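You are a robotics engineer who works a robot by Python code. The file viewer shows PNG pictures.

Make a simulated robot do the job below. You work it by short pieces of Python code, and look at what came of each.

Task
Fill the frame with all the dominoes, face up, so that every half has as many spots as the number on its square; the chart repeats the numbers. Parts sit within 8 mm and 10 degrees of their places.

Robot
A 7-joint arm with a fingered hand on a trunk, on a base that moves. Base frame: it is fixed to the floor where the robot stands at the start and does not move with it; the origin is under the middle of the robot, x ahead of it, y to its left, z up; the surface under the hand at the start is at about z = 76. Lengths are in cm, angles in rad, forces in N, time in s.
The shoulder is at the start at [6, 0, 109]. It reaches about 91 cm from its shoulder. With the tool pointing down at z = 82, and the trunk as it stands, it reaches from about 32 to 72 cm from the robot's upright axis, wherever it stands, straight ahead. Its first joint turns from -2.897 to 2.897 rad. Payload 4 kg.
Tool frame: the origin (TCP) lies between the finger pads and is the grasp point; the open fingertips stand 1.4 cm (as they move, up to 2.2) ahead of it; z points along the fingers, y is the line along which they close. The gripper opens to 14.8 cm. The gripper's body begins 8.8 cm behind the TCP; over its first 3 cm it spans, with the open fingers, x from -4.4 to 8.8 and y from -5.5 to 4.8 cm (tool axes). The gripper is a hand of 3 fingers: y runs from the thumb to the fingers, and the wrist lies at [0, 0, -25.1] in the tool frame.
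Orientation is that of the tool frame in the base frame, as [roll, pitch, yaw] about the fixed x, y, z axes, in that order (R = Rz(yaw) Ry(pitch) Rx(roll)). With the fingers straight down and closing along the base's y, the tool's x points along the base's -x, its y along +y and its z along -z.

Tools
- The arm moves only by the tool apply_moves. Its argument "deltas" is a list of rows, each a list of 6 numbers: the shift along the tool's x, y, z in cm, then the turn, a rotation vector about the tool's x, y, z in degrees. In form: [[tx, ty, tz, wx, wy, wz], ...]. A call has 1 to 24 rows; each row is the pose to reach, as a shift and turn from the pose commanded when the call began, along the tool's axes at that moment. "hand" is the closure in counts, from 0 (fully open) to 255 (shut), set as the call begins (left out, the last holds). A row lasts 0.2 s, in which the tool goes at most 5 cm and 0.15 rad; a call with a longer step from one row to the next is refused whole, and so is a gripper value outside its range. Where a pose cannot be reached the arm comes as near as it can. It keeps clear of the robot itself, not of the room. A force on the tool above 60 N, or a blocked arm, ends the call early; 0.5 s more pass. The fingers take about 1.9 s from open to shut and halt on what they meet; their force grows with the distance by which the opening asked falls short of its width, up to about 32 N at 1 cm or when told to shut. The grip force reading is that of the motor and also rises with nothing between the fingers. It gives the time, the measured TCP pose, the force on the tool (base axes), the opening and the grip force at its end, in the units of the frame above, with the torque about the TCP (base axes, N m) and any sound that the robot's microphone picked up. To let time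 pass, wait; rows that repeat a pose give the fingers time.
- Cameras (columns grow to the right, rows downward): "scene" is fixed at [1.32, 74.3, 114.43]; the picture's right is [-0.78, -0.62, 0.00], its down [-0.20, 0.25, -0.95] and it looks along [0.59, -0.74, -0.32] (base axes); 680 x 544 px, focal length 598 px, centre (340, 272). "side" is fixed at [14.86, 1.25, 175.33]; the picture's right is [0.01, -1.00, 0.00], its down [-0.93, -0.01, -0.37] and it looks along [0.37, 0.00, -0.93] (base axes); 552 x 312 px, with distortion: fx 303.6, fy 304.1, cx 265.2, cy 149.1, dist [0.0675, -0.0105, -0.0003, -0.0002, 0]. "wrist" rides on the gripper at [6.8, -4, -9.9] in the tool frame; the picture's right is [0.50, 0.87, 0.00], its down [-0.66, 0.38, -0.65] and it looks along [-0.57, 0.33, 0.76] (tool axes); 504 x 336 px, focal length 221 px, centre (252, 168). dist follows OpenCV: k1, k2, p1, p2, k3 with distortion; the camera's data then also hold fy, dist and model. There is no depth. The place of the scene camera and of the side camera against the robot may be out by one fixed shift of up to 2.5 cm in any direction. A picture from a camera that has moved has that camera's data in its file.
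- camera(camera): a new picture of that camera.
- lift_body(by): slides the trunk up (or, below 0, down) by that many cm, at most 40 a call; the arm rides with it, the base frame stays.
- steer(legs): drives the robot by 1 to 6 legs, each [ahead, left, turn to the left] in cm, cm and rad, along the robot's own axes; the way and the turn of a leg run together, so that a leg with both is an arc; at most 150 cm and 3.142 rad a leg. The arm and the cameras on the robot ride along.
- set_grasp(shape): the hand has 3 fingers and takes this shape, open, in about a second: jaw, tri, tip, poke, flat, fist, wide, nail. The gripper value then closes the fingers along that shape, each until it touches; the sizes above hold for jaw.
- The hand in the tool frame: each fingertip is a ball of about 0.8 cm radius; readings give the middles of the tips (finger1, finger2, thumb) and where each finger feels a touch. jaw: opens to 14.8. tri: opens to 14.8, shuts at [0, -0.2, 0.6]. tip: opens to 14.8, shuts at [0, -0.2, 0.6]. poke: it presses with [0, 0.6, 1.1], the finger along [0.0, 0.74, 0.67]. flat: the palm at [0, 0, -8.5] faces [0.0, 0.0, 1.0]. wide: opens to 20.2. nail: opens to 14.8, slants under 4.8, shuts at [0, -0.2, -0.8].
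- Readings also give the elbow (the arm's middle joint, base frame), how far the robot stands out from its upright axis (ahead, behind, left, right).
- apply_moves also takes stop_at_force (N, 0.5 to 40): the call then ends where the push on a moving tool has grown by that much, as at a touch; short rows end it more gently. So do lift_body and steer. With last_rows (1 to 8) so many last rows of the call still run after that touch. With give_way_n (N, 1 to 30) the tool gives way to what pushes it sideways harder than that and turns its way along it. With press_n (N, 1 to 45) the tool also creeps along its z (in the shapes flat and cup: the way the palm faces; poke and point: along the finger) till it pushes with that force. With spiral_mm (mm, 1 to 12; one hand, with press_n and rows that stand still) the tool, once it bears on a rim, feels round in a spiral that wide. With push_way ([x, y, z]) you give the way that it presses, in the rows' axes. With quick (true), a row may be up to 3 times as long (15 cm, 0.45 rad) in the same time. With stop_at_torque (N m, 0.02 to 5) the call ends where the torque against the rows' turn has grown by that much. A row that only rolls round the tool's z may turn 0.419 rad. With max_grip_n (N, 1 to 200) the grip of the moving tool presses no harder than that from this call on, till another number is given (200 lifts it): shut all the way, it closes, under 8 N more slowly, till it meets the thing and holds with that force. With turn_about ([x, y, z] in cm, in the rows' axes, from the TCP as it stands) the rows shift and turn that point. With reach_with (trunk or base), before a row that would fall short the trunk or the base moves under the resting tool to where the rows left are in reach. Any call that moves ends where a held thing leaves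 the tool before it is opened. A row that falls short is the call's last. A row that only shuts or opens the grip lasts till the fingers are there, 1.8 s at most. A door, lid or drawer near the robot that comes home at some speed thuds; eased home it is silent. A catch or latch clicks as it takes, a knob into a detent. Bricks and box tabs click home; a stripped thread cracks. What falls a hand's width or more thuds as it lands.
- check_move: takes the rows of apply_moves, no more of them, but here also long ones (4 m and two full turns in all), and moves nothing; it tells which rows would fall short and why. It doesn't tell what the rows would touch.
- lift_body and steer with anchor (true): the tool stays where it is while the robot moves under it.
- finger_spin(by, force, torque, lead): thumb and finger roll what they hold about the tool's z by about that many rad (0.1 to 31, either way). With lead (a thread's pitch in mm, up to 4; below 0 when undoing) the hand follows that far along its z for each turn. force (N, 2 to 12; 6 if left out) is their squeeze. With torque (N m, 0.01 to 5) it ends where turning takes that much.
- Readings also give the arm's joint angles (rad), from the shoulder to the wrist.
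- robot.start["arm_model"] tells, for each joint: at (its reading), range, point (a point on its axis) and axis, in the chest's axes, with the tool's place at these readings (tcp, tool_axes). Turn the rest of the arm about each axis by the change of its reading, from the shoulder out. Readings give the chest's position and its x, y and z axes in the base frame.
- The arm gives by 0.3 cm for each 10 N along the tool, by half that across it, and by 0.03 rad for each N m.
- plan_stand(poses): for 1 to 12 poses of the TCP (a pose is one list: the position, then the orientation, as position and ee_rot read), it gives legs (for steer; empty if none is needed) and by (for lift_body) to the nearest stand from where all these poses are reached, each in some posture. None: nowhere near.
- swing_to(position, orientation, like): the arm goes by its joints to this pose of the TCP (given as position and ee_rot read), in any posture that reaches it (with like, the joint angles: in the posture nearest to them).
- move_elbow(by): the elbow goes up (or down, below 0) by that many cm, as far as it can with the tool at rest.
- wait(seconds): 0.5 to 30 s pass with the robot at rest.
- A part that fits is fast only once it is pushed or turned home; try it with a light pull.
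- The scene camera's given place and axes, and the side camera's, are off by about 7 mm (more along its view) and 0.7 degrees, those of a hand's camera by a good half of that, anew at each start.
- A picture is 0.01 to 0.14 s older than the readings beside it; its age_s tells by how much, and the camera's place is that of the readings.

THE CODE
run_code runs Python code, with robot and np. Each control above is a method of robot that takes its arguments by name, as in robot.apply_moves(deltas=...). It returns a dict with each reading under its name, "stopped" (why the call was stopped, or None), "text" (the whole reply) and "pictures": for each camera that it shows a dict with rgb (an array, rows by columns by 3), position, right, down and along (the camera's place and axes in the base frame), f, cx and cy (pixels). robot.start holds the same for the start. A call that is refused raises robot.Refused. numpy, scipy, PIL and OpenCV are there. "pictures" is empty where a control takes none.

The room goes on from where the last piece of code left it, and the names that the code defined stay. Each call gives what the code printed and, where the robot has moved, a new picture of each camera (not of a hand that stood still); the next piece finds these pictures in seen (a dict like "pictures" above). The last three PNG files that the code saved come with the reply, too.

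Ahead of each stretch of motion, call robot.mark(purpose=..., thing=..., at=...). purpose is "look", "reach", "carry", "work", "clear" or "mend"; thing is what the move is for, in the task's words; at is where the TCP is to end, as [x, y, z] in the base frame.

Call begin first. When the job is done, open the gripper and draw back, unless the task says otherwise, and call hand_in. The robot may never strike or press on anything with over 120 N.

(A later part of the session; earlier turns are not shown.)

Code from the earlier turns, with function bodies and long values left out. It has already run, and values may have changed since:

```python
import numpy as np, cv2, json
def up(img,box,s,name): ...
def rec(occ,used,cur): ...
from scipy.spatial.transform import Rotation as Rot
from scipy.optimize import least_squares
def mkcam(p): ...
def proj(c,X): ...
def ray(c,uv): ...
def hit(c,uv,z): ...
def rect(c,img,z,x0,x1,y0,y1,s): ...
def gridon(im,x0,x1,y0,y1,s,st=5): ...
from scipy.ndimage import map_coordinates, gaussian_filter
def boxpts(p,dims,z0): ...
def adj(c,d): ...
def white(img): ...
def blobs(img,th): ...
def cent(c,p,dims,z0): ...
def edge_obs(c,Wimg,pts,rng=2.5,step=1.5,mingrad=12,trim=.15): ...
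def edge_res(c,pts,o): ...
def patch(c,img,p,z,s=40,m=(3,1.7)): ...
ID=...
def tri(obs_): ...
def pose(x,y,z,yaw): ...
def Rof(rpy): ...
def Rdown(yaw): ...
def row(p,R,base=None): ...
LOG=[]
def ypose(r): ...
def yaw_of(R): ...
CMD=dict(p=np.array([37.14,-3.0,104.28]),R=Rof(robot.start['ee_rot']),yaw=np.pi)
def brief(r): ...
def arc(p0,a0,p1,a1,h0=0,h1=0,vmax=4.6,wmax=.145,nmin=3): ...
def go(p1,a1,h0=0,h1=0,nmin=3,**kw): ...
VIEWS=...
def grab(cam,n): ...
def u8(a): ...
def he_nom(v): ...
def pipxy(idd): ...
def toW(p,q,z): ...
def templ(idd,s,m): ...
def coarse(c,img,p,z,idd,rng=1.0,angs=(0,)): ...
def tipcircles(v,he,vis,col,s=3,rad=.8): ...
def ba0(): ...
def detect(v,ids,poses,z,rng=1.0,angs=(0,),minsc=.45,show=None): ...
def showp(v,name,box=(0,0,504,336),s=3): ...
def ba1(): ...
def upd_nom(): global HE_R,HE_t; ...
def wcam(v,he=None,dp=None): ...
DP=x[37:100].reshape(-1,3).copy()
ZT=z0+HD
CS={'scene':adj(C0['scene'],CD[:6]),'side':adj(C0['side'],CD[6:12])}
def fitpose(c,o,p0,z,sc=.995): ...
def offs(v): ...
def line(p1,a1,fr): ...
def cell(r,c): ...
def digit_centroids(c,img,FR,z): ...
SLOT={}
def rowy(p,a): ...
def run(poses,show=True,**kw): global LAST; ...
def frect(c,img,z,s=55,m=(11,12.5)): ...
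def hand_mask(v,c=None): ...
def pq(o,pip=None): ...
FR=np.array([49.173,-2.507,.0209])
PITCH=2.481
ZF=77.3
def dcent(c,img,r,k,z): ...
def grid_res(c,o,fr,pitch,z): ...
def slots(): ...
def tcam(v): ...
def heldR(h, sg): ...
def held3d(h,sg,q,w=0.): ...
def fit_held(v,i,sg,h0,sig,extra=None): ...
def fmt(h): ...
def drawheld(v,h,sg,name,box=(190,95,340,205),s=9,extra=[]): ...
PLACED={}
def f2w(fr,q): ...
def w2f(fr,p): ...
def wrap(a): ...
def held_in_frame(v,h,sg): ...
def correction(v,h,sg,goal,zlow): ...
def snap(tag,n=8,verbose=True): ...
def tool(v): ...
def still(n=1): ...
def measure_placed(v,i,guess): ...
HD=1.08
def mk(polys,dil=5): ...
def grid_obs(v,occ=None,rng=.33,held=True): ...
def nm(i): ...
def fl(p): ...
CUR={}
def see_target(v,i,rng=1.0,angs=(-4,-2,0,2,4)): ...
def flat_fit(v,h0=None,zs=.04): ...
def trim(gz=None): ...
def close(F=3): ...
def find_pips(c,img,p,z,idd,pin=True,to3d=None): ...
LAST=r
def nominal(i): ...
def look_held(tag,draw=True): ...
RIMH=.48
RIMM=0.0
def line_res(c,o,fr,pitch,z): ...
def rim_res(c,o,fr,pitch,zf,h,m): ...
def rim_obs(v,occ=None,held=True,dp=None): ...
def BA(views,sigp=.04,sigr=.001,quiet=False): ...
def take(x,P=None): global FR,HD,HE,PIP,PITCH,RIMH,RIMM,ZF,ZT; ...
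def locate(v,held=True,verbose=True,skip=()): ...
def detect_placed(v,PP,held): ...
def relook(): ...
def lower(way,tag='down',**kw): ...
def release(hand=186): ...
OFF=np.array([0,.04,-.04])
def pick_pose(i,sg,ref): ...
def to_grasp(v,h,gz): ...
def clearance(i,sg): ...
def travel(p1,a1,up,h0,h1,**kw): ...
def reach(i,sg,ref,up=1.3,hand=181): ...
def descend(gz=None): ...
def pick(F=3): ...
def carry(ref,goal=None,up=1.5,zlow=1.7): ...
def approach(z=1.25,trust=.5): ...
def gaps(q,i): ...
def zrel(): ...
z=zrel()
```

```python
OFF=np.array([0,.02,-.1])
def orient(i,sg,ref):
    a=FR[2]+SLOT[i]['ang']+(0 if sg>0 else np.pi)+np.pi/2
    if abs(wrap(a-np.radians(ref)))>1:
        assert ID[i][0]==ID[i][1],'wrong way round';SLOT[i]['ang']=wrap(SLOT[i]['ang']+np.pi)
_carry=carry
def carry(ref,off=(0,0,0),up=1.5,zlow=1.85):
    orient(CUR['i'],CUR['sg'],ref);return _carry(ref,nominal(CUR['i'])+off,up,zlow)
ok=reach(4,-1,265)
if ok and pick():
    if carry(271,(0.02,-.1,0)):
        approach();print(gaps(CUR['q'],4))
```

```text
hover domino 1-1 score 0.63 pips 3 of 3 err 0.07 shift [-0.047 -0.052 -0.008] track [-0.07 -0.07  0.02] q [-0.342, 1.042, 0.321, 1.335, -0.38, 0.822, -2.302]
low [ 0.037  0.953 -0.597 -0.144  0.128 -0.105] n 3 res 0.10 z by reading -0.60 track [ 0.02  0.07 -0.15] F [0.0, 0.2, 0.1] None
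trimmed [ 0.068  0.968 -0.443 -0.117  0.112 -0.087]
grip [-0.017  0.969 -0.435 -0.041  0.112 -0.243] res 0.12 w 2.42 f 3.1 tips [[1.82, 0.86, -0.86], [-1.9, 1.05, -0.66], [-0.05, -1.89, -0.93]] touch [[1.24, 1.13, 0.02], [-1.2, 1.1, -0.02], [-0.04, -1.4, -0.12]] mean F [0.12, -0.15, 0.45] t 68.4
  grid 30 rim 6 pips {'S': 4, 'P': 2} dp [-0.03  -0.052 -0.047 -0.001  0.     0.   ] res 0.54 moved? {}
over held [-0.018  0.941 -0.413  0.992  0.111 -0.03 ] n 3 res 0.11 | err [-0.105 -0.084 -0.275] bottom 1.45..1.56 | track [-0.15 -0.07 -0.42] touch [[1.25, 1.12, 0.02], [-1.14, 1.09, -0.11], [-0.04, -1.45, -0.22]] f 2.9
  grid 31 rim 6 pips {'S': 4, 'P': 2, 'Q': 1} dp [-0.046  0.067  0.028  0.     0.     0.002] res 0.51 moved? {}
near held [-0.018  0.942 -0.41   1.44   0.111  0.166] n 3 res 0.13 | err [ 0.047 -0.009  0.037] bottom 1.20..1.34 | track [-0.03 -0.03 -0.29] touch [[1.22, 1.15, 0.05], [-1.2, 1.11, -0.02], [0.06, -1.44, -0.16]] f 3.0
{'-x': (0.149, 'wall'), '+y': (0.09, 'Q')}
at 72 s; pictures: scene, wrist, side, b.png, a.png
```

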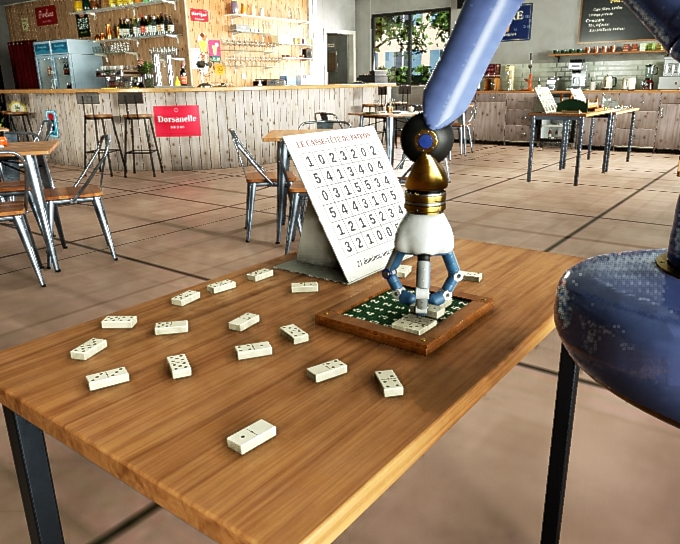

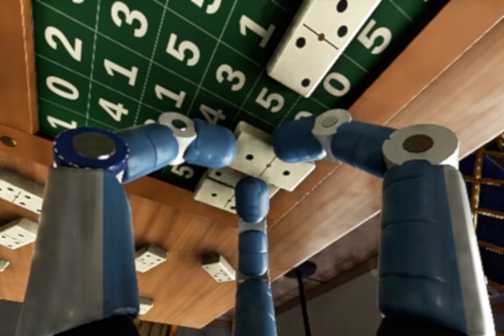

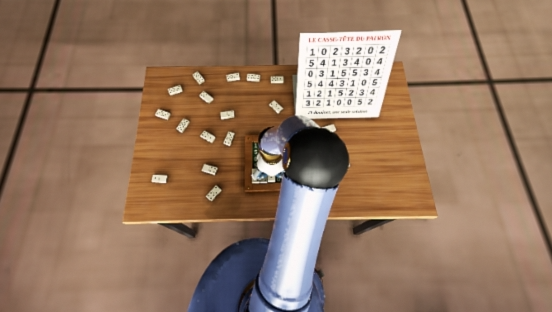

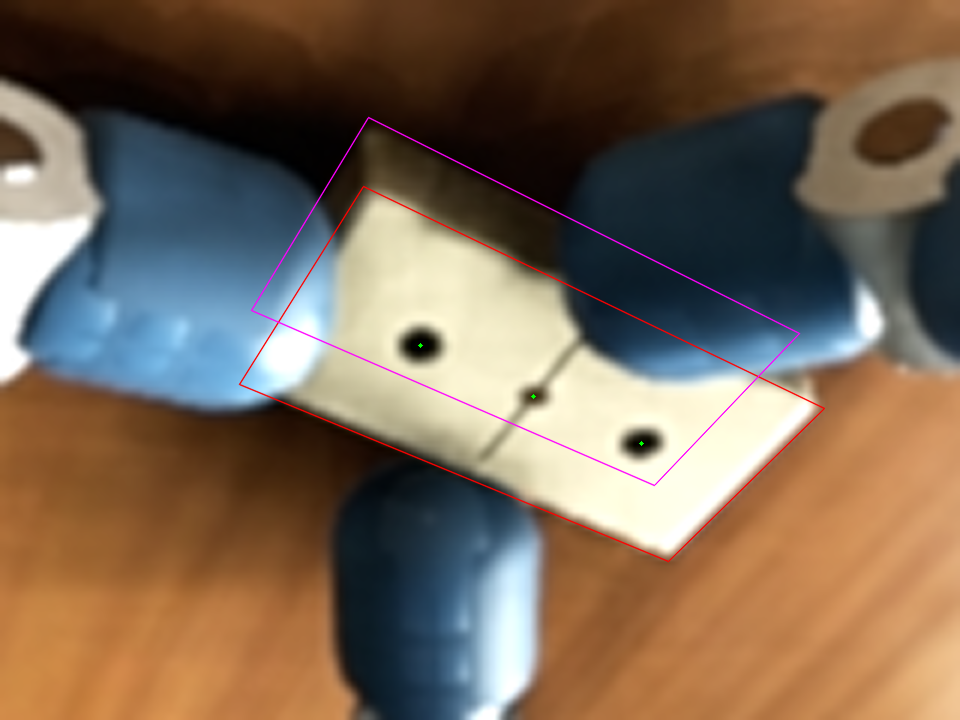

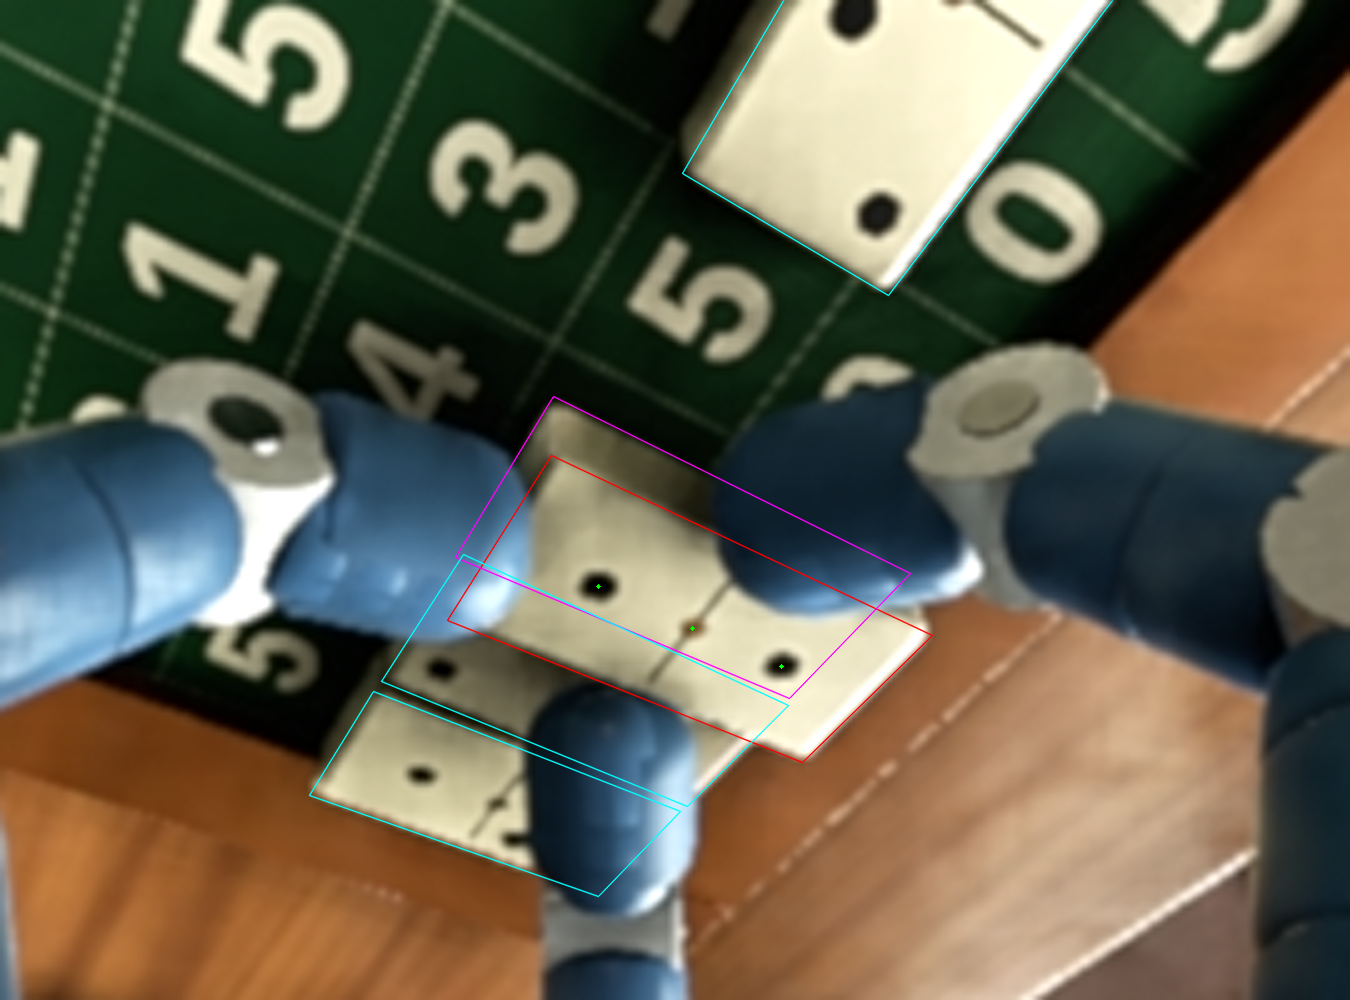

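```python
CUR['goal']=nominal(4)+[.04,.12,0];z=zrel();print(z)
r=lower([(0,-.22,1.05),(0,-.2,.8),(0,-.08,z+.05),(0,0,z)],max_grip_n=1.2);print(gaps(CUR['q'],4),LAST['contact_force'],LAST['fingertips'])
```

```text
0.47849001328085716
{'stopped': 'stopped in row 4: the held thing left the tool; the commanded pose is now the measured one', 'time_s': 73.0, 'position': [44.98, -0.01, 78.92], 'ee_rot': [-3.137, 0.002, -1.542], 'contact_force': [-0.9, -0.1, -0.6], 'grip_width': 2.46, 'grasp_force': 1.6, 'fingertips': [[1.79, 0.95, -0.74], [-1.96, 0.86, -0.71], [-0.03, -1.91, -0.88]]}
['touch: [[1.22, 1.08, -0.02], [-1.24, 1.09, 0.04], -]', 'joint angles: [0.29, 0.714, 0.335, 2.1, -0.564, 0.41, -2.681]', "joints allow a turn about the tool's z of: [6.283, -0.873]", 'stopped in row 4: the held thing left the tool; the commanded pose is now the measured one']
settle 8 [[0.01, 0.0, 0.0], [0.0, 0.0, 0.0], [0.0, 0.0, 0.01], [0.0, 0.0, 0.0]]
  grid 29 rim 6 pips {'S': 4, 'P': 2, 'Q': 1} dp [-0.002 -0.059 -0.055 -0.    -0.     0.001] res 0.6 moved? {'Q': [-0.02, 0.05]}
down held [-0.016  0.958 -0.386 -0.217  0.108  0.551] n 3 res 0.14 | err [-0.036 -0.179 -0.367] bottom 0.85..0.85 | track [ 0.05 -0.12 -0.13] touch [[1.22, 1.08, -0.02], [-1.24, 1.09, 0.04], None] f 1.6
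{'-x': (0.08, 'wall'), '+y': (0.057, 'Q')} [-0.9, -0.1, -0.6] [[1.79, 0.95, -0.74], [-1.96, 0.86, -0.71], [-0.03, -1.91, -0.88]]
at 75 s; pictures: scene, wrist, side, a.png
```

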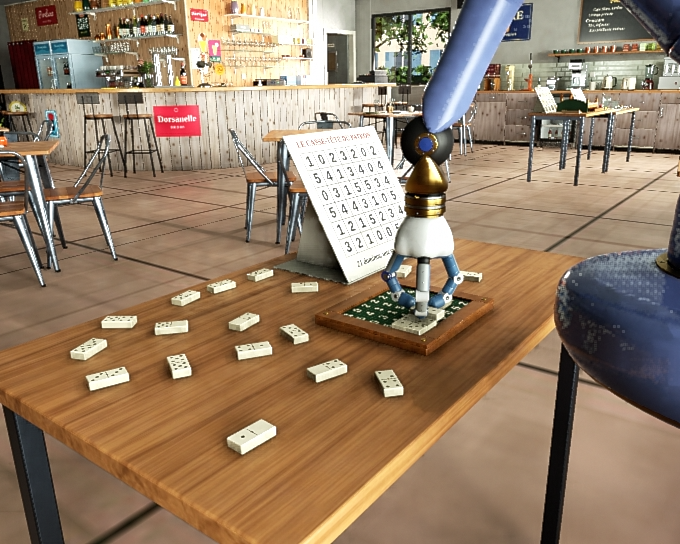

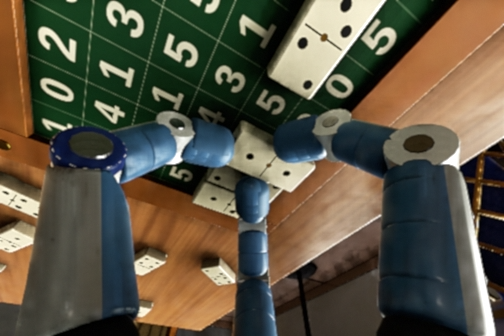

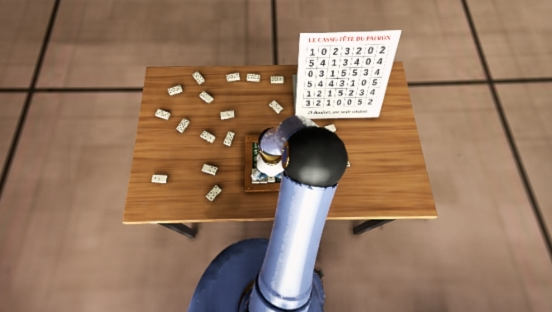

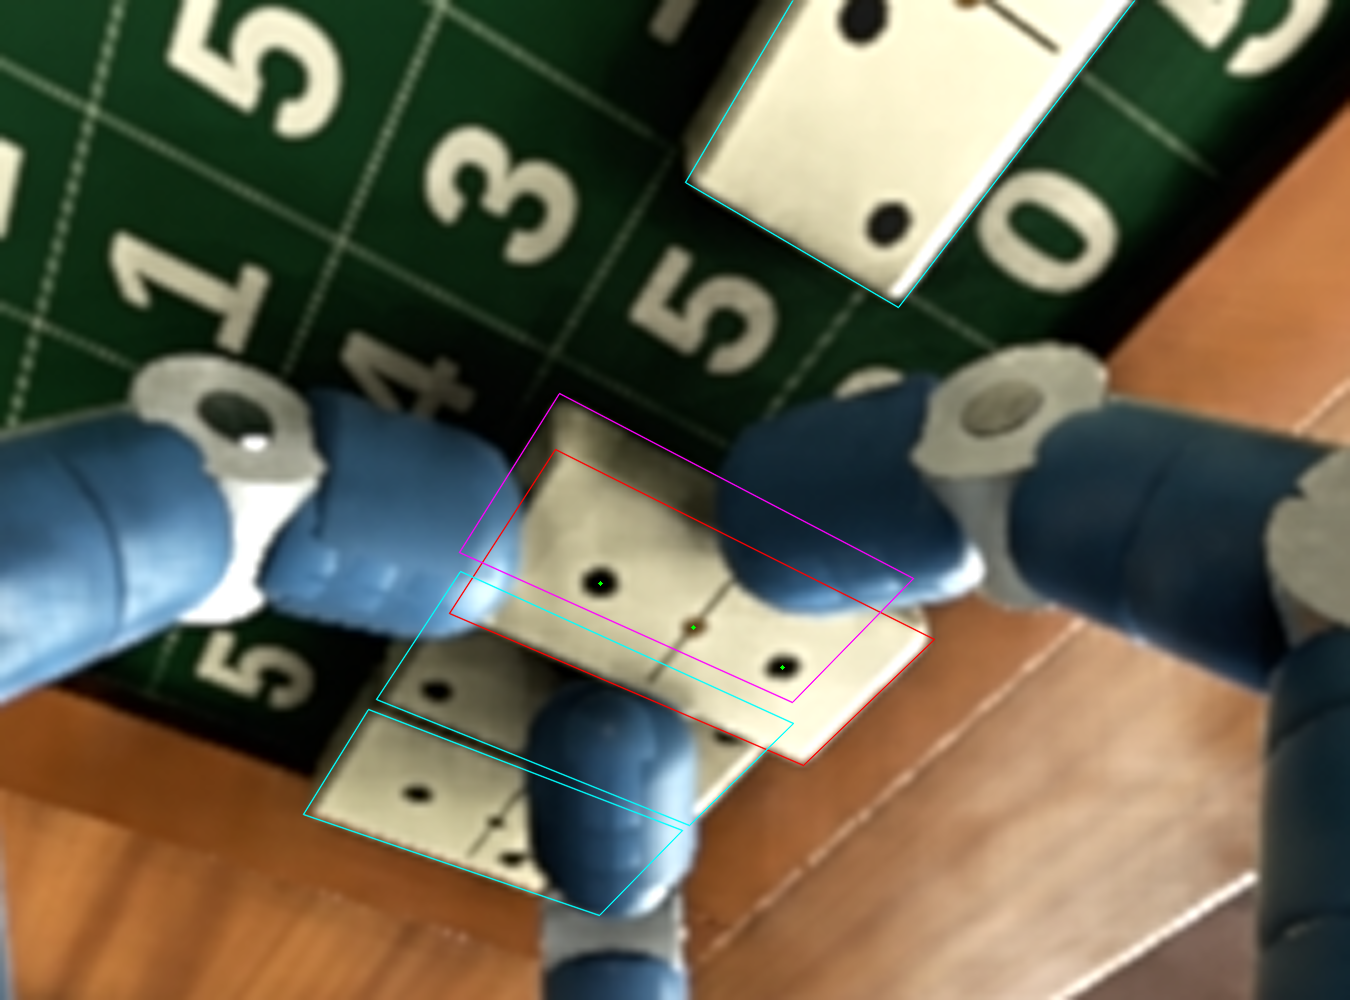

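```python
z=zrel();r=lower([(0,-.1,.68),(0,-.02,z+.02),(0,0,z)]);print(gaps(CUR['q'],4),LAST['contact_force'])
if CUR['lo']<z+.15 and gaps(CUR['q'],4)['-x'][0]>.06 and abs(CUR['e'][1])<.1: release();print(gaps(PLACED[4],4))
```

```text
settle 8 [[0.0, 0.0, -0.01], [0.0, 0.0, 0.0], [0.0, 0.0, 0.0], [0.0, 0.0, 0.0]]
  grid 28 rim 12 pips {'S': 4, 'P': 2, 'Q': 1} dp [-0.087 -0.003 -0.032  0.    -0.001  0.   ] res 2.32 moved? {'Q': [-0.02, 0.19]}
down held [-0.017  0.956 -0.386 -0.74   0.106  0.506] n 3 res 0.11 | err [-0.002  0.04   0.16 ] bottom 0.53..0.57 | track [ 0.05 -0.08 -0.1 ] touch [[1.17, 1.12, 0.07], [-1.2, 1.07, -0.07], None] f 1.0
{'-x': (0.118, 'wall'), '+y': (-0.183, 'Q')} [1.0, 0.6, -0.3]
  grid 24 rim 12 pips {'S': 4, 'P': 2, 'Q': 3} dp [-0.089 -0.007 -0.045  0.    -0.002  0.   ] res 2.51 moved? {'Q': [0.01, 0.18]}
released R domino 1-1 off nominal [-0.006  0.028  3.387] n 3 res 0.05 | free fit: dz 0.04 tilt [ 0.3 -0. ] | w 3.85 touch None t 79.9 []
{'-x': (0.011, 'wall'), '+y': (-0.184, 'Q')}
at 80 s; pictures: scene, wrist, side, a.png, b.png
```

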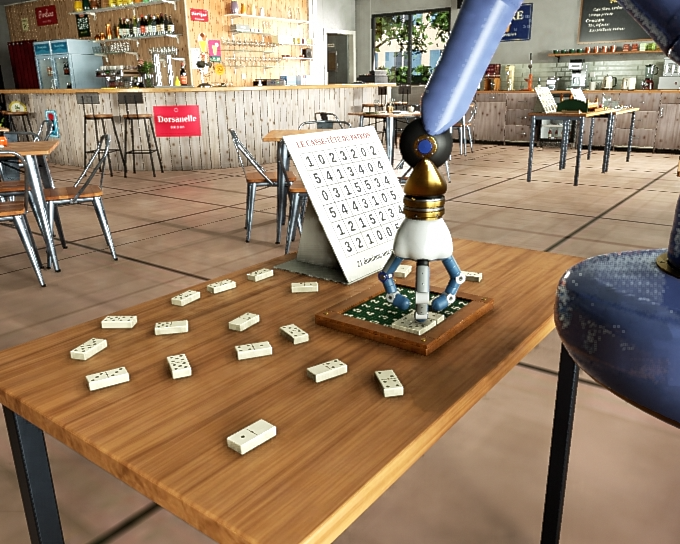

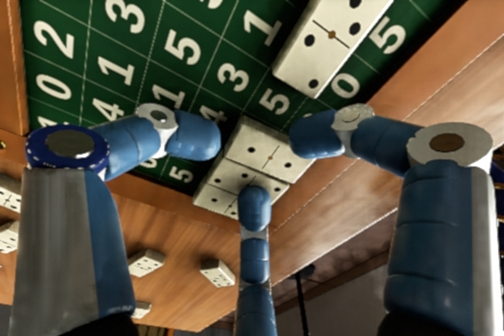

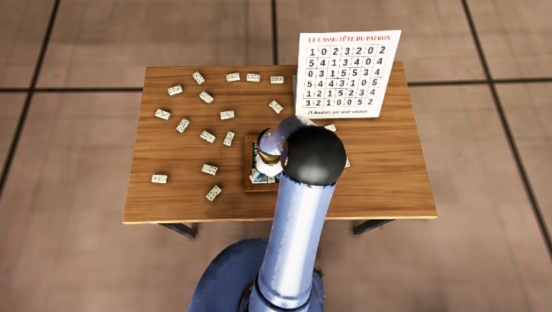

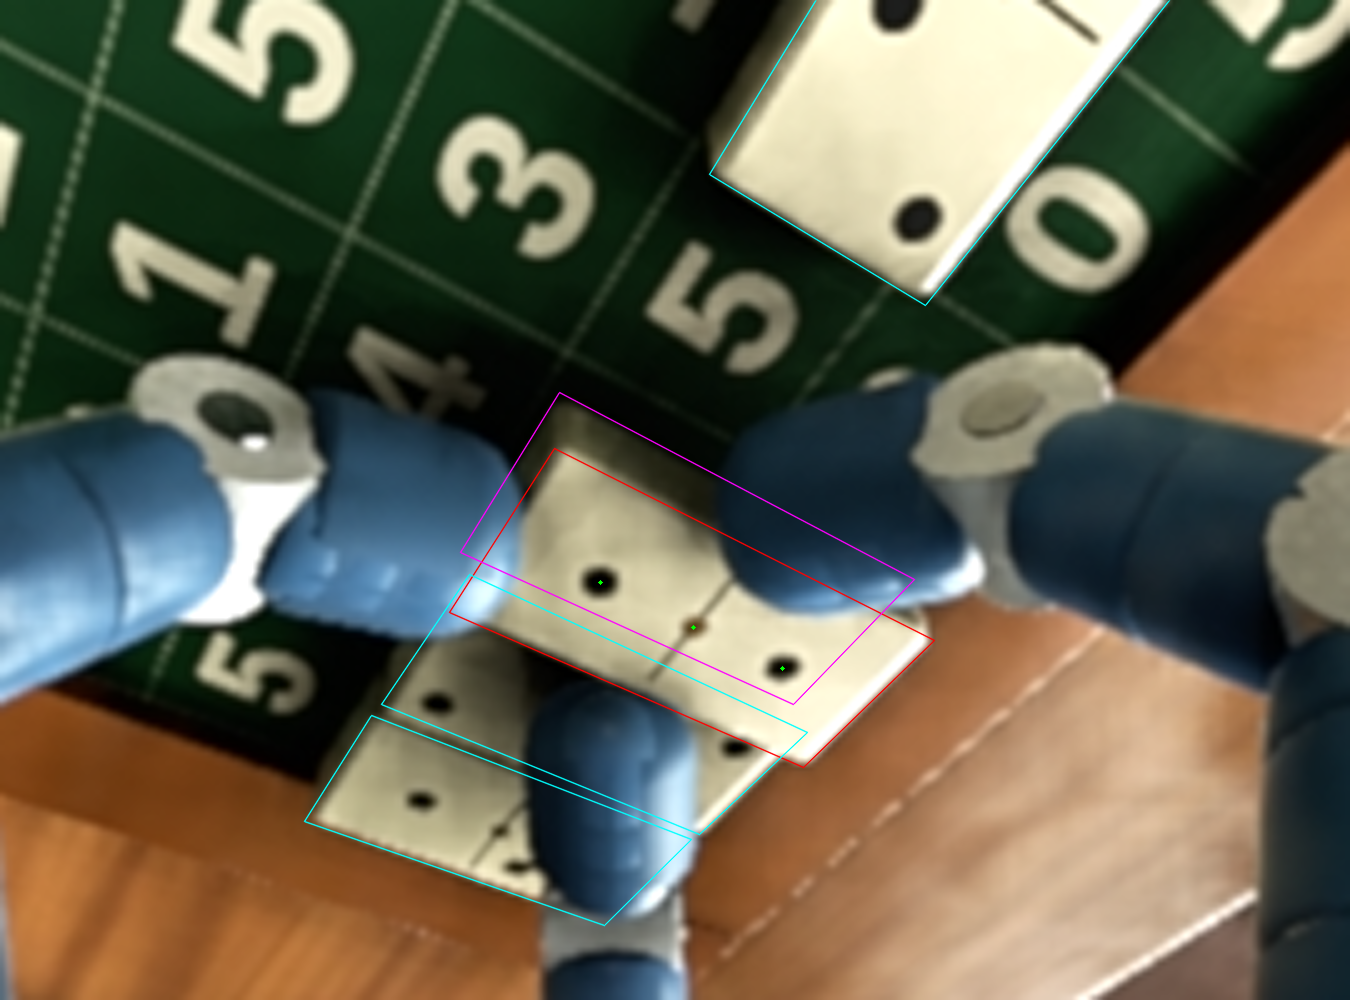

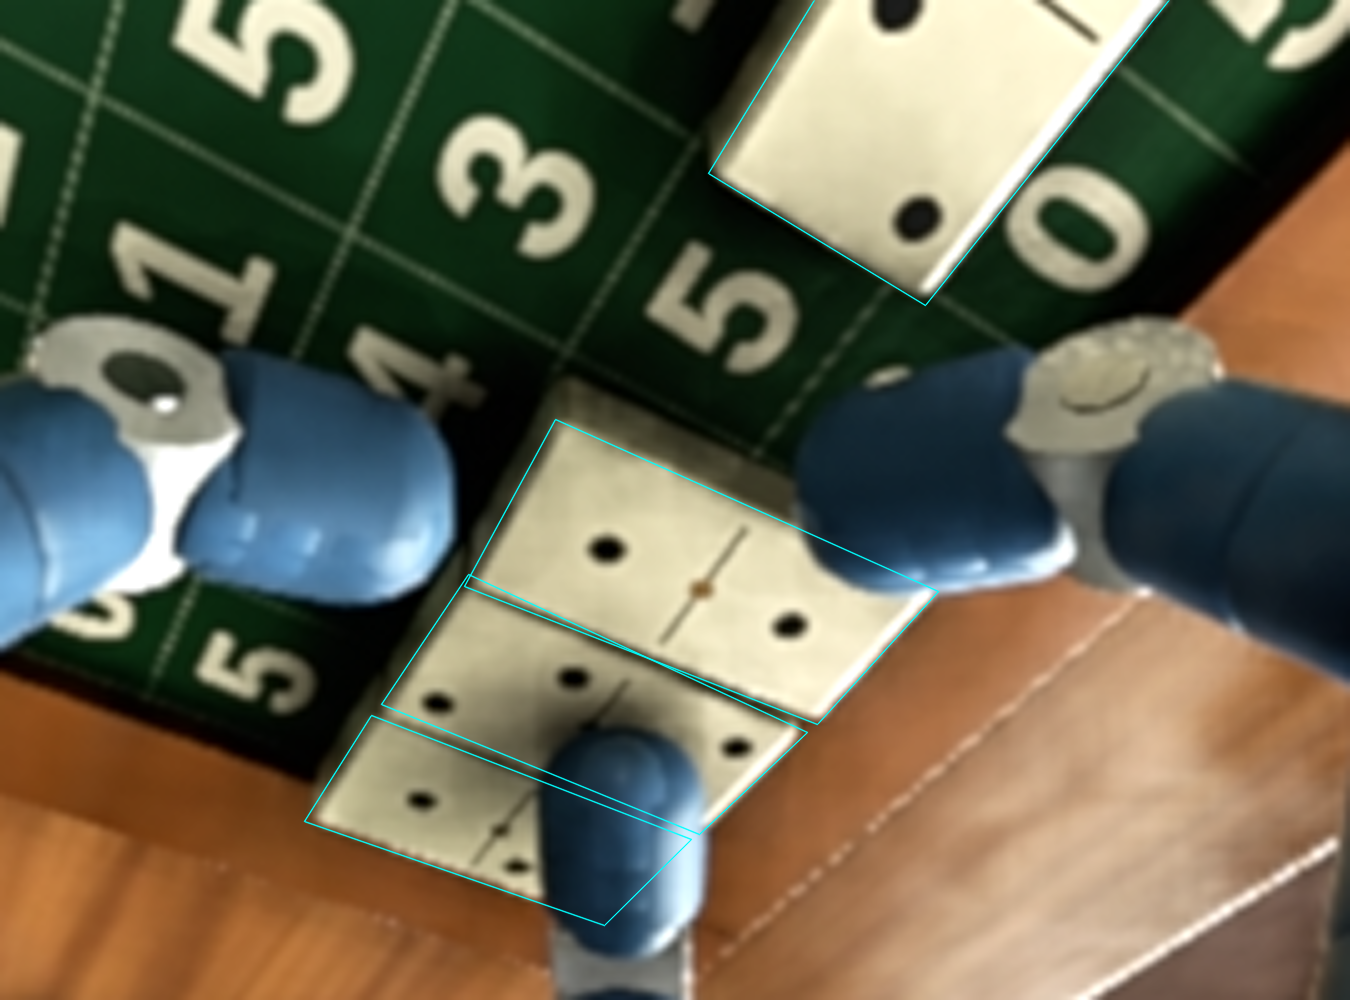

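```python
def face_lines(c,img,to3d,sg,mask=None,edges=True):
    """points on the dividing line (kind 0), the far long edge (1) and the far end (2); rows: kind,u,v,col,row"""
    out=[];ts=np.arange(-.24,.2401,.012);al=np.linspace(-.1,.1,7)
    def samp(cen,nrm):
        tn=np.array([nrm[1],nrm[0]]);Q=cen+ts[:,None,None]*nrm+al[None,:,None]*tn;uv=proj(c,to3d(Q.reshape(-1,2)))
        if uv.min()<1 or uv[:,0].max()>502 or uv[:,1].max()>334: return None
        return np.stack([map_coordinates(img[...,k],[uv[:,1],uv[:,0]],order=1) for k in range(3)],-1).reshape(len(ts),len(al),3).mean(1)
    ivory=lambda I:(I[:,1].min()>60) and (I[:,2]-I[:,0]).max()<4 and ((I[:,0]-I[:,2])/(I[:,0]+1)).max()<.36
    for vv in(-.8,-.58,-.36,.36,.58,.8):
        I=samp(np.array([0,vv]),np.array([1.,0]))
        if I is None or not ivory(I[:6]) or not ivory(I[-6:]): continue
        L=I[:,1];bg=np.linspace(L[:4].mean(),L[-4:].mean(),len(L));N=1-L/bg
        if N.max()<.1 or abs(np.log(bg[0]/bg[-1]))>.25: continue
        w=np.clip(N-.4*N.max(),0,None);t_=(w*ts).sum()/w.sum()
        if abs(t_)<.17: out.append((0,0,vv,*proj(c,to3d(np.array([[t_,vv]])))[0]))
    if edges:
        # far long edge is on the tool's -x side: v=-sg*1.2 ; far end is u=sg*2.4
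        for kind,cs,n in[(1,[(sg*u,-sg*1.17) for u in(-1.5,-1.2,-.9,1.0,1.3,1.6,1.9)],(0,-sg)),(2,[(sg*2.37,-sg*w) for w in(-.6,-.3,0,.3,.6,.85)],(sg,0))]:
            for q in cs:
                I=samp(np.array(q,float),np.array(n,float))
                if I is None or not ivory(I[:8]): continue
                L=I[:,2];O=I[-7:].mean(0)
                if O[2]>.55*L[:8].mean() or O[2]>O[0]+8 and O[2]>40: continue
                g=gaussian_filter(-np.gradient(L),1.5);k=g.argmax()
                if k<6 or k>len(ts)-7: continue
                w=np.clip(g-.4*g[k],0,None);t_=(w*ts).sum()/w.sum()
                out.append((kind,*q,*proj(c,to3d((np.array(q)+t_*np.array(n))[None]))[0]))
    return np.array(out).reshape(-1,5)
EOFF=np.zeros(3)
def lines_res(c,to3d,o):
    if not len(o): return np.zeros(0)
    k=o[:,0].astype(int);n=np.where(k[:,None]==1,np.c_[0*k,np.sign(o[:,2])],np.c_[np.where(k==0,1,np.sign(o[:,1])),0*k]).astype(float);q=o[:,1:3]+n*EOFF[k][:,None]
    a=proj(c,to3d(q));d=proj(c,to3d(q+.1*n[:,::-1]))-a;m=np.c_[d[:,1],-d[:,0]]/np.linalg.norm(d,axis=1)[:,None]
    m*=np.sign((m*(proj(c,to3d(q+.1*n))-a)).sum(1))[:,None]
    return ((o[:,3:]-a)*m).sum(1)
for w in VIEWS:
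    for i,sg in((17,1),(8,1),(4,-1)):
        if w['tag'] in('grip%d'%i,'low%d'%i) and len(w.get('heldo',[]))>=3 and w['tips'][0,2]<0:
            c=tcam(w);p,R=tool(w);h,_,_=fit_held(w,i,sg,np.array([0,.97,p[2]-ZT,0,0,0]),np.array([.3,.3,.04,.004,.004,.1]));t3=lambda q:held3d(h,sg,q)
            o=face_lines(c,w['img'],t3,sg);r_=lines_res(c,t3,o);print(w['tag'],[r_[o[:,0]==k].round(2).tolist() for k in range(3)])
```

```text
low17 [[-0.01, -0.0, -0.04, -0.0, -0.06, -0.03], [-0.26, -0.32, -0.28, 0.07, -0.2, -0.22, -0.24], [-0.69, -0.7, -0.58, -0.56, -0.61, -0.74]]
low17 [[0.01, -0.07, 0.01, -0.06, -0.04, -0.05], [-0.32, -0.39, -0.3, -0.15, -0.15, -0.23, -0.28], [-0.8, -0.74, -0.7, -0.71, -0.69, -0.65]]
grip17 [[0.1, 0.06, 0.05, 0.0, -0.0], [-0.34, -0.34, -0.15, -0.23, -0.27, -0.21, -0.28], [-0.6, -0.55, -0.64, -0.62, -0.47, -0.51]]
low8 [[-0.01, -0.0, 0.02, 0.06, 0.06, 0.14], [-0.47, -0.42, -0.52, -0.49, -0.53, -0.63, -0.81], [-0.51, -0.52, -0.54, -0.52, -0.54, -0.38]]
grip8 [[0.15, 0.07, 0.08, -0.09, -0.03], [-0.46, -0.59, -0.64, -0.52, -0.63, -0.65, -0.8], [-0.63, -0.53, -0.61, -0.5, -0.55, -0.54]]
low4 [[-0.02, 0.02, 0.02, 0.08, 0.09, 0.05], [-0.37, -0.3, -0.32, -0.33, -0.34, -0.43, -0.4], [0.12, 0.03, 0.04, 0.02, -0.25, -0.23]]
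low4 [[0.03, 0.09, 0.03, 0.1, 0.04, 0.06], [-0.35, -0.35, -0.37, -0.38, -0.4, -0.22, -0.4], [0.01, 0.1, 0.1, -0.28, -0.23, -0.21]]
grip4 [[0.12, 0.09, 0.09, 0.02, 0.07], [-0.46, -0.46, -0.52, -0.47, -0.42, -0.38, -0.38], [-0.24, -0.23, -0.21, -0.17, -0.13, -0.13]]
at 80 s; pictures: none, as the robot has not moved
```

```python
EOFF=np.array([0,-.035,-.035])
def lres(c,t3,o,b):
    if not len(o): return np.r_[b/.25]
    k=o[:,0].astype(int);return np.r_[(lines_res(c,t3,o)-np.r_[0,b][k])/np.where(k==0,.1,.14),b/.25]
def fit_held(v,i,sg,h0,sig,extra=None,edges=True):
    c=tcam(v);h=np.array(h0,float)
    for it in range(3):
        t3=lambda q:held3d(h,sg,q)
        o=find_pips(c,v['img'],None,None,ID[i],to3d=t3);lo=face_lines(c,v['img'],t3,sg,edges=edges and it>0)
        def f(x):
            t=lambda q:held3d(x[:6],sg,q)
            return np.concatenate([(proj(c,t(pq(o)))-o[:,2:]).ravel()/.1,(x[:6]-h0)/sig,lres(c,t,lo,x[6:])])
        s=least_squares(f,np.r_[h,0,0],loss='soft_l1',x_scale=[1,1,1,.3,.3,.3,10,10]);h=s.x[:6]
    v['heldo']=o;v['heldl']=lo
    return h,np.sqrt(np.diag(np.linalg.inv(s.jac.T@s.jac)))[:6],s.fun[:2*len(o)]*.1
def fit_flat(c,img,p,z,i,sg,edges=True):
    for it in range(2):
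        o=find_pips(c,img,p,z,ID[i]);lo=face_lines(c,img,lambda q:toW(p,q,z),sg,edges=edges and it>0);p0=np.array(p)
        def f(x):
            t=lambda q:toW(x[:3],q,z)
            return np.concatenate([(proj(c,t(pq(o)))-o[:,2:]).ravel()/.1,(x[:3]-p0)/[1,1,.2],lres(c,t,lo,x[3:])])
        s=least_squares(f,np.r_[p,0,0],loss='soft_l1',x_scale=[1,1,.3,10,10]);p=s.x[:3]
    return p,o,(np.abs(s.fun[:2*len(o)]).max()*.1 if len(o) else 9)
def see_target(v,i,rng=1.0,angs=(-4,-2,0,2,4)):
    c=wcam(v);sc,p=coarse(c,v['img'],DP[i],ZT,ID[i],rng=rng,angs=angs);p,o,e=fit_flat(c,v['img'],p,ZT,i,CUR['sg']);return p,sc,o,e
def measure_placed(v,i,guess):
    c=wcam(v,None,v['dp']);p=f2w(FR,guess)
    if sum(ID[i])>=2: sc,p=coarse(c,v['img'],p,ZF+HD,ID[i],rng=.4,angs=(-3,0,3))
    p,o,e=fit_flat(c,v['img'],p,ZF+HD,i,CUR['sg'],edges=sum(ID[i])<2);return w2f(FR,p),o,e
def locate(v,held=True,verbose=True,update=True):
    occ=[boxpts(f2w(FR,q),[5.1,2.7,HD+.08],ZF) for q in PLACED.values()]
    if not held and 'goal' in CUR: occ.append(boxpts(f2w(FR,CUR['goal']),[5.3,2.9,HD+.1],ZF))
    v['dig']=o=grid_obs(v,occ=occ,held=held)
    PP={200+i:f2w(FR,q) for i,q in PLACED.items()};pp=detect_placed(v,PP,held);ks=list(pp)
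    v['rim']=ro=rim_obs(v,occ,held)
    def f(x,w):
        dp=x[:6];c=wcam(v,None,dp);r=[dp/([.07]*3+[.0012]*2+[.003])];D=x[6:].reshape(-1,3)
        if len(o): r.append(line_res(c,o,FR,PITCH,ZF)/.15)
        if len(ro): r.append(rim_res(c,ro,FR,PITCH,ZF,RIMH,RIMM)/.5)
        for n,i in enumerate(ks): r.append((proj(c,toW(PP[i]+D[n],pq(pp[i]),ZF+HD))-pp[i][:,2:]).ravel()/.15)
        r.append((D/[1,1,.5]/w[:,None]).ravel())
        return np.concatenate(r)
    w=np.full(len(ks),.03);x=np.zeros(6+3*len(ks))
    for it in range(4):
        s=least_squares(f,x,args=(w,),loss='soft_l1' if it==0 else 'cauchy',f_scale=1 if it==0 else 2,x_scale=[1]*3+[.05]*3+[1,1,.3]*len(ks),max_nfev=15);x=s.x;D=x[6:].reshape(-1,3)
        m=np.linalg.norm(D*[1,1,2],axis=1);w=np.where(m>.045,np.maximum(m,.1),.015)
    dp=x[:6];p,R=tool(v);v['dp']=dp;v['pv']=p+dp[:3];v['Rv']=Rot.from_rotvec(dp[3:]).as_matrix()@R;v['ppl']=pp;mv={}
    for n,i in enumerate(ks):
        near=np.linalg.norm(PP[i][:2]-v['pv'][:2])<11
        if m[n]>.045: mv[SLOT[i-200]['name']]=[*D[n,:2].round(2).tolist(),round(float(np.degrees(D[n,2])),1)]
        if update and near and (len(pp[i])>=2 or m[n]>.045): PLACED[i-200]=w2f(FR,PP[i]+D[n]*(1 if m[n]>.045 else .5))
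    if verbose: print('  grid',len(o),'rim',len(ro),'pips',''.join('%s%d '%(SLOT[i-200]['name'],len(q)) for i,q in pp.items()),'dp',dp.round(3),'res',np.median(np.abs(s.fun[6:])).round(2) if len(s.fun)>6 else None,'moved',mv)
def table():
    out=[]
    for i,q in sorted(PLACED.items(),key=lambda k:SLOT[k[0]]['name']):
        d=q-nominal(i);out.append('%s(%.2f,%.2f,%.1f)'%(SLOT[i]['name'],d[0],d[1],np.degrees(wrap(d[2]))))
    print(' '.join(out))
v=CUR['v'];q4=PLACED.pop(4);locate(v,held=False);PLACED[4]=measure_placed(v,4,q4)[0];table()
print(np.c_[v['rim'][:,[0,1]],rim_res(wcam(v,None,v['dp']),v['rim'],FR,PITCH,ZF,RIMH,RIMM)].round(1).tolist())
for sg,ref in((1,18),(-1,198)):
    xy,a=pick_pose(19,sg,np.radians(ref));ps=arc(CMD['p']+[0,0,1.3],CMD['yaw'],np.r_[xy,78.3],a,3,4.5);print(sg,len(ps),xy,robot.check_move(deltas=[rowy(p,q) for p,q in ps[-24:]])['text'])
```

```text
grid 24 rim 12 pips S4 P2 Q3  dp [-0.084 -0.008 -0.037  0.001  0.     0.001] res 0.32 moved {'Q': [-0.01, 0.17, 1.1]}
P(0.01,0.05,-0.1) Q(-0.03,0.11,0.1) R(-0.00,0.03,3.4) S(0.09,-0.02,1.0)
[[0.0, 3.0, -8.2], [0.0, 3.0, -8.0], [0.0, 3.0, -7.6], [0.0, 3.0, -7.1], [0.0, 3.0, -6.8], [0.0, -3.0, -0.1], [0.0, -3.0, 0.0], [0.0, -3.0, -0.0], [1.0, 3.5, 0.3], [1.0, 3.5, 0.4], [1.0, 3.5, 0.3], [1.0, 3.5, 0.3]]
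1 33 [ 61.41062389 -19.84861721] every row is in reach
fingertips at the last pose, as now bent (base frame): [[64.3, -20.5, 79.2], [59.6, -22.0, 79.1], [60.6, -17.3, 79.1]]
-1 11 [ 62.00639997 -21.69487041] every row is in reach
fingertips at the last pose, as now bent (base frame): [[59.2, -21.2, 79.1], [63.9, -19.7, 79.2], [62.9, -24.5, 79.1]]
at 80 s; pictures: scene, wrist, side
```

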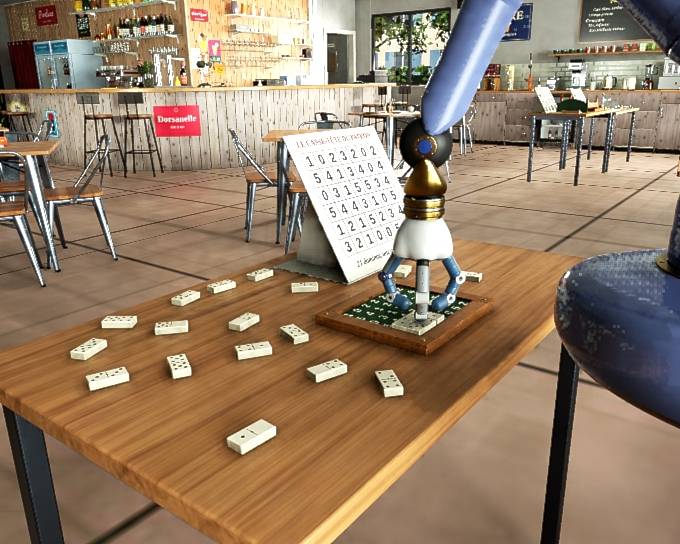

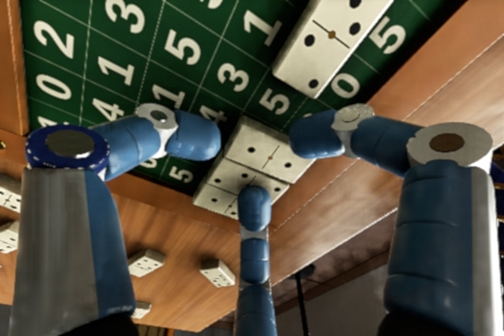

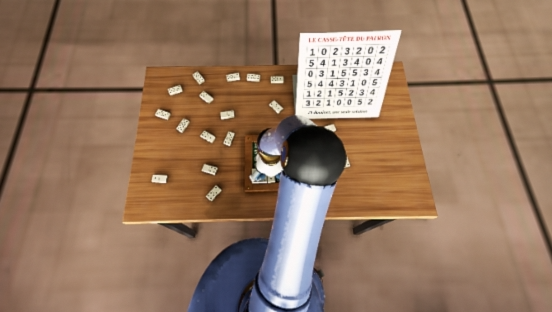

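```python
_rim=rim_obs
def rim_obs(v,occ=None,held=True,dp=None):
    o=_rim(v,occ,held,dp)
    if len(o):
        e=rim_res(wcam(v,None,dp),o,FR,PITCH,ZF,RIMH,RIMM);o=o[(o[:,4]>0)|(np.abs(e)<2.5)]
    return o
print(hit(CS['scene'],[(348,284),(388,266),(428.5,248)],76.1).round(1),hit(wcam(VIEWS[0]),[(161,155),(100,133)],76.1).round(1))
ok=reach(19,-1,198)
v=CUR['v'];up(u8(v['img']),(0,0,504,336),3,'a.png')
im,_=grab('scene',3);up(u8(im),(340,190,470,300),9,'b.png');print(DP[19],len(v.get('heldl',[])))
```

```text
[[ 66.3  -9.3  76.1]
 [ 66.6 -23.1  76.1]
 [ 67.  -39.7  76.1]] [[ 66.1  -8.9  76.1]
 [ 66.6 -21.   76.1]]
hover domino 0-0 score 0.59 pips 1 of 1 err 0.05 shift [ 0.053  0.305 -0.001] track [ 0.1   0.06 -0.26] q [0.454, 1.15, 0.164, 1.075, -0.182, 0.929, -2.159]
[ 61.76189233 -20.46644274  -1.26011615] 0
at 83 s; pictures: scene, wrist, side, a.png, b.png
```

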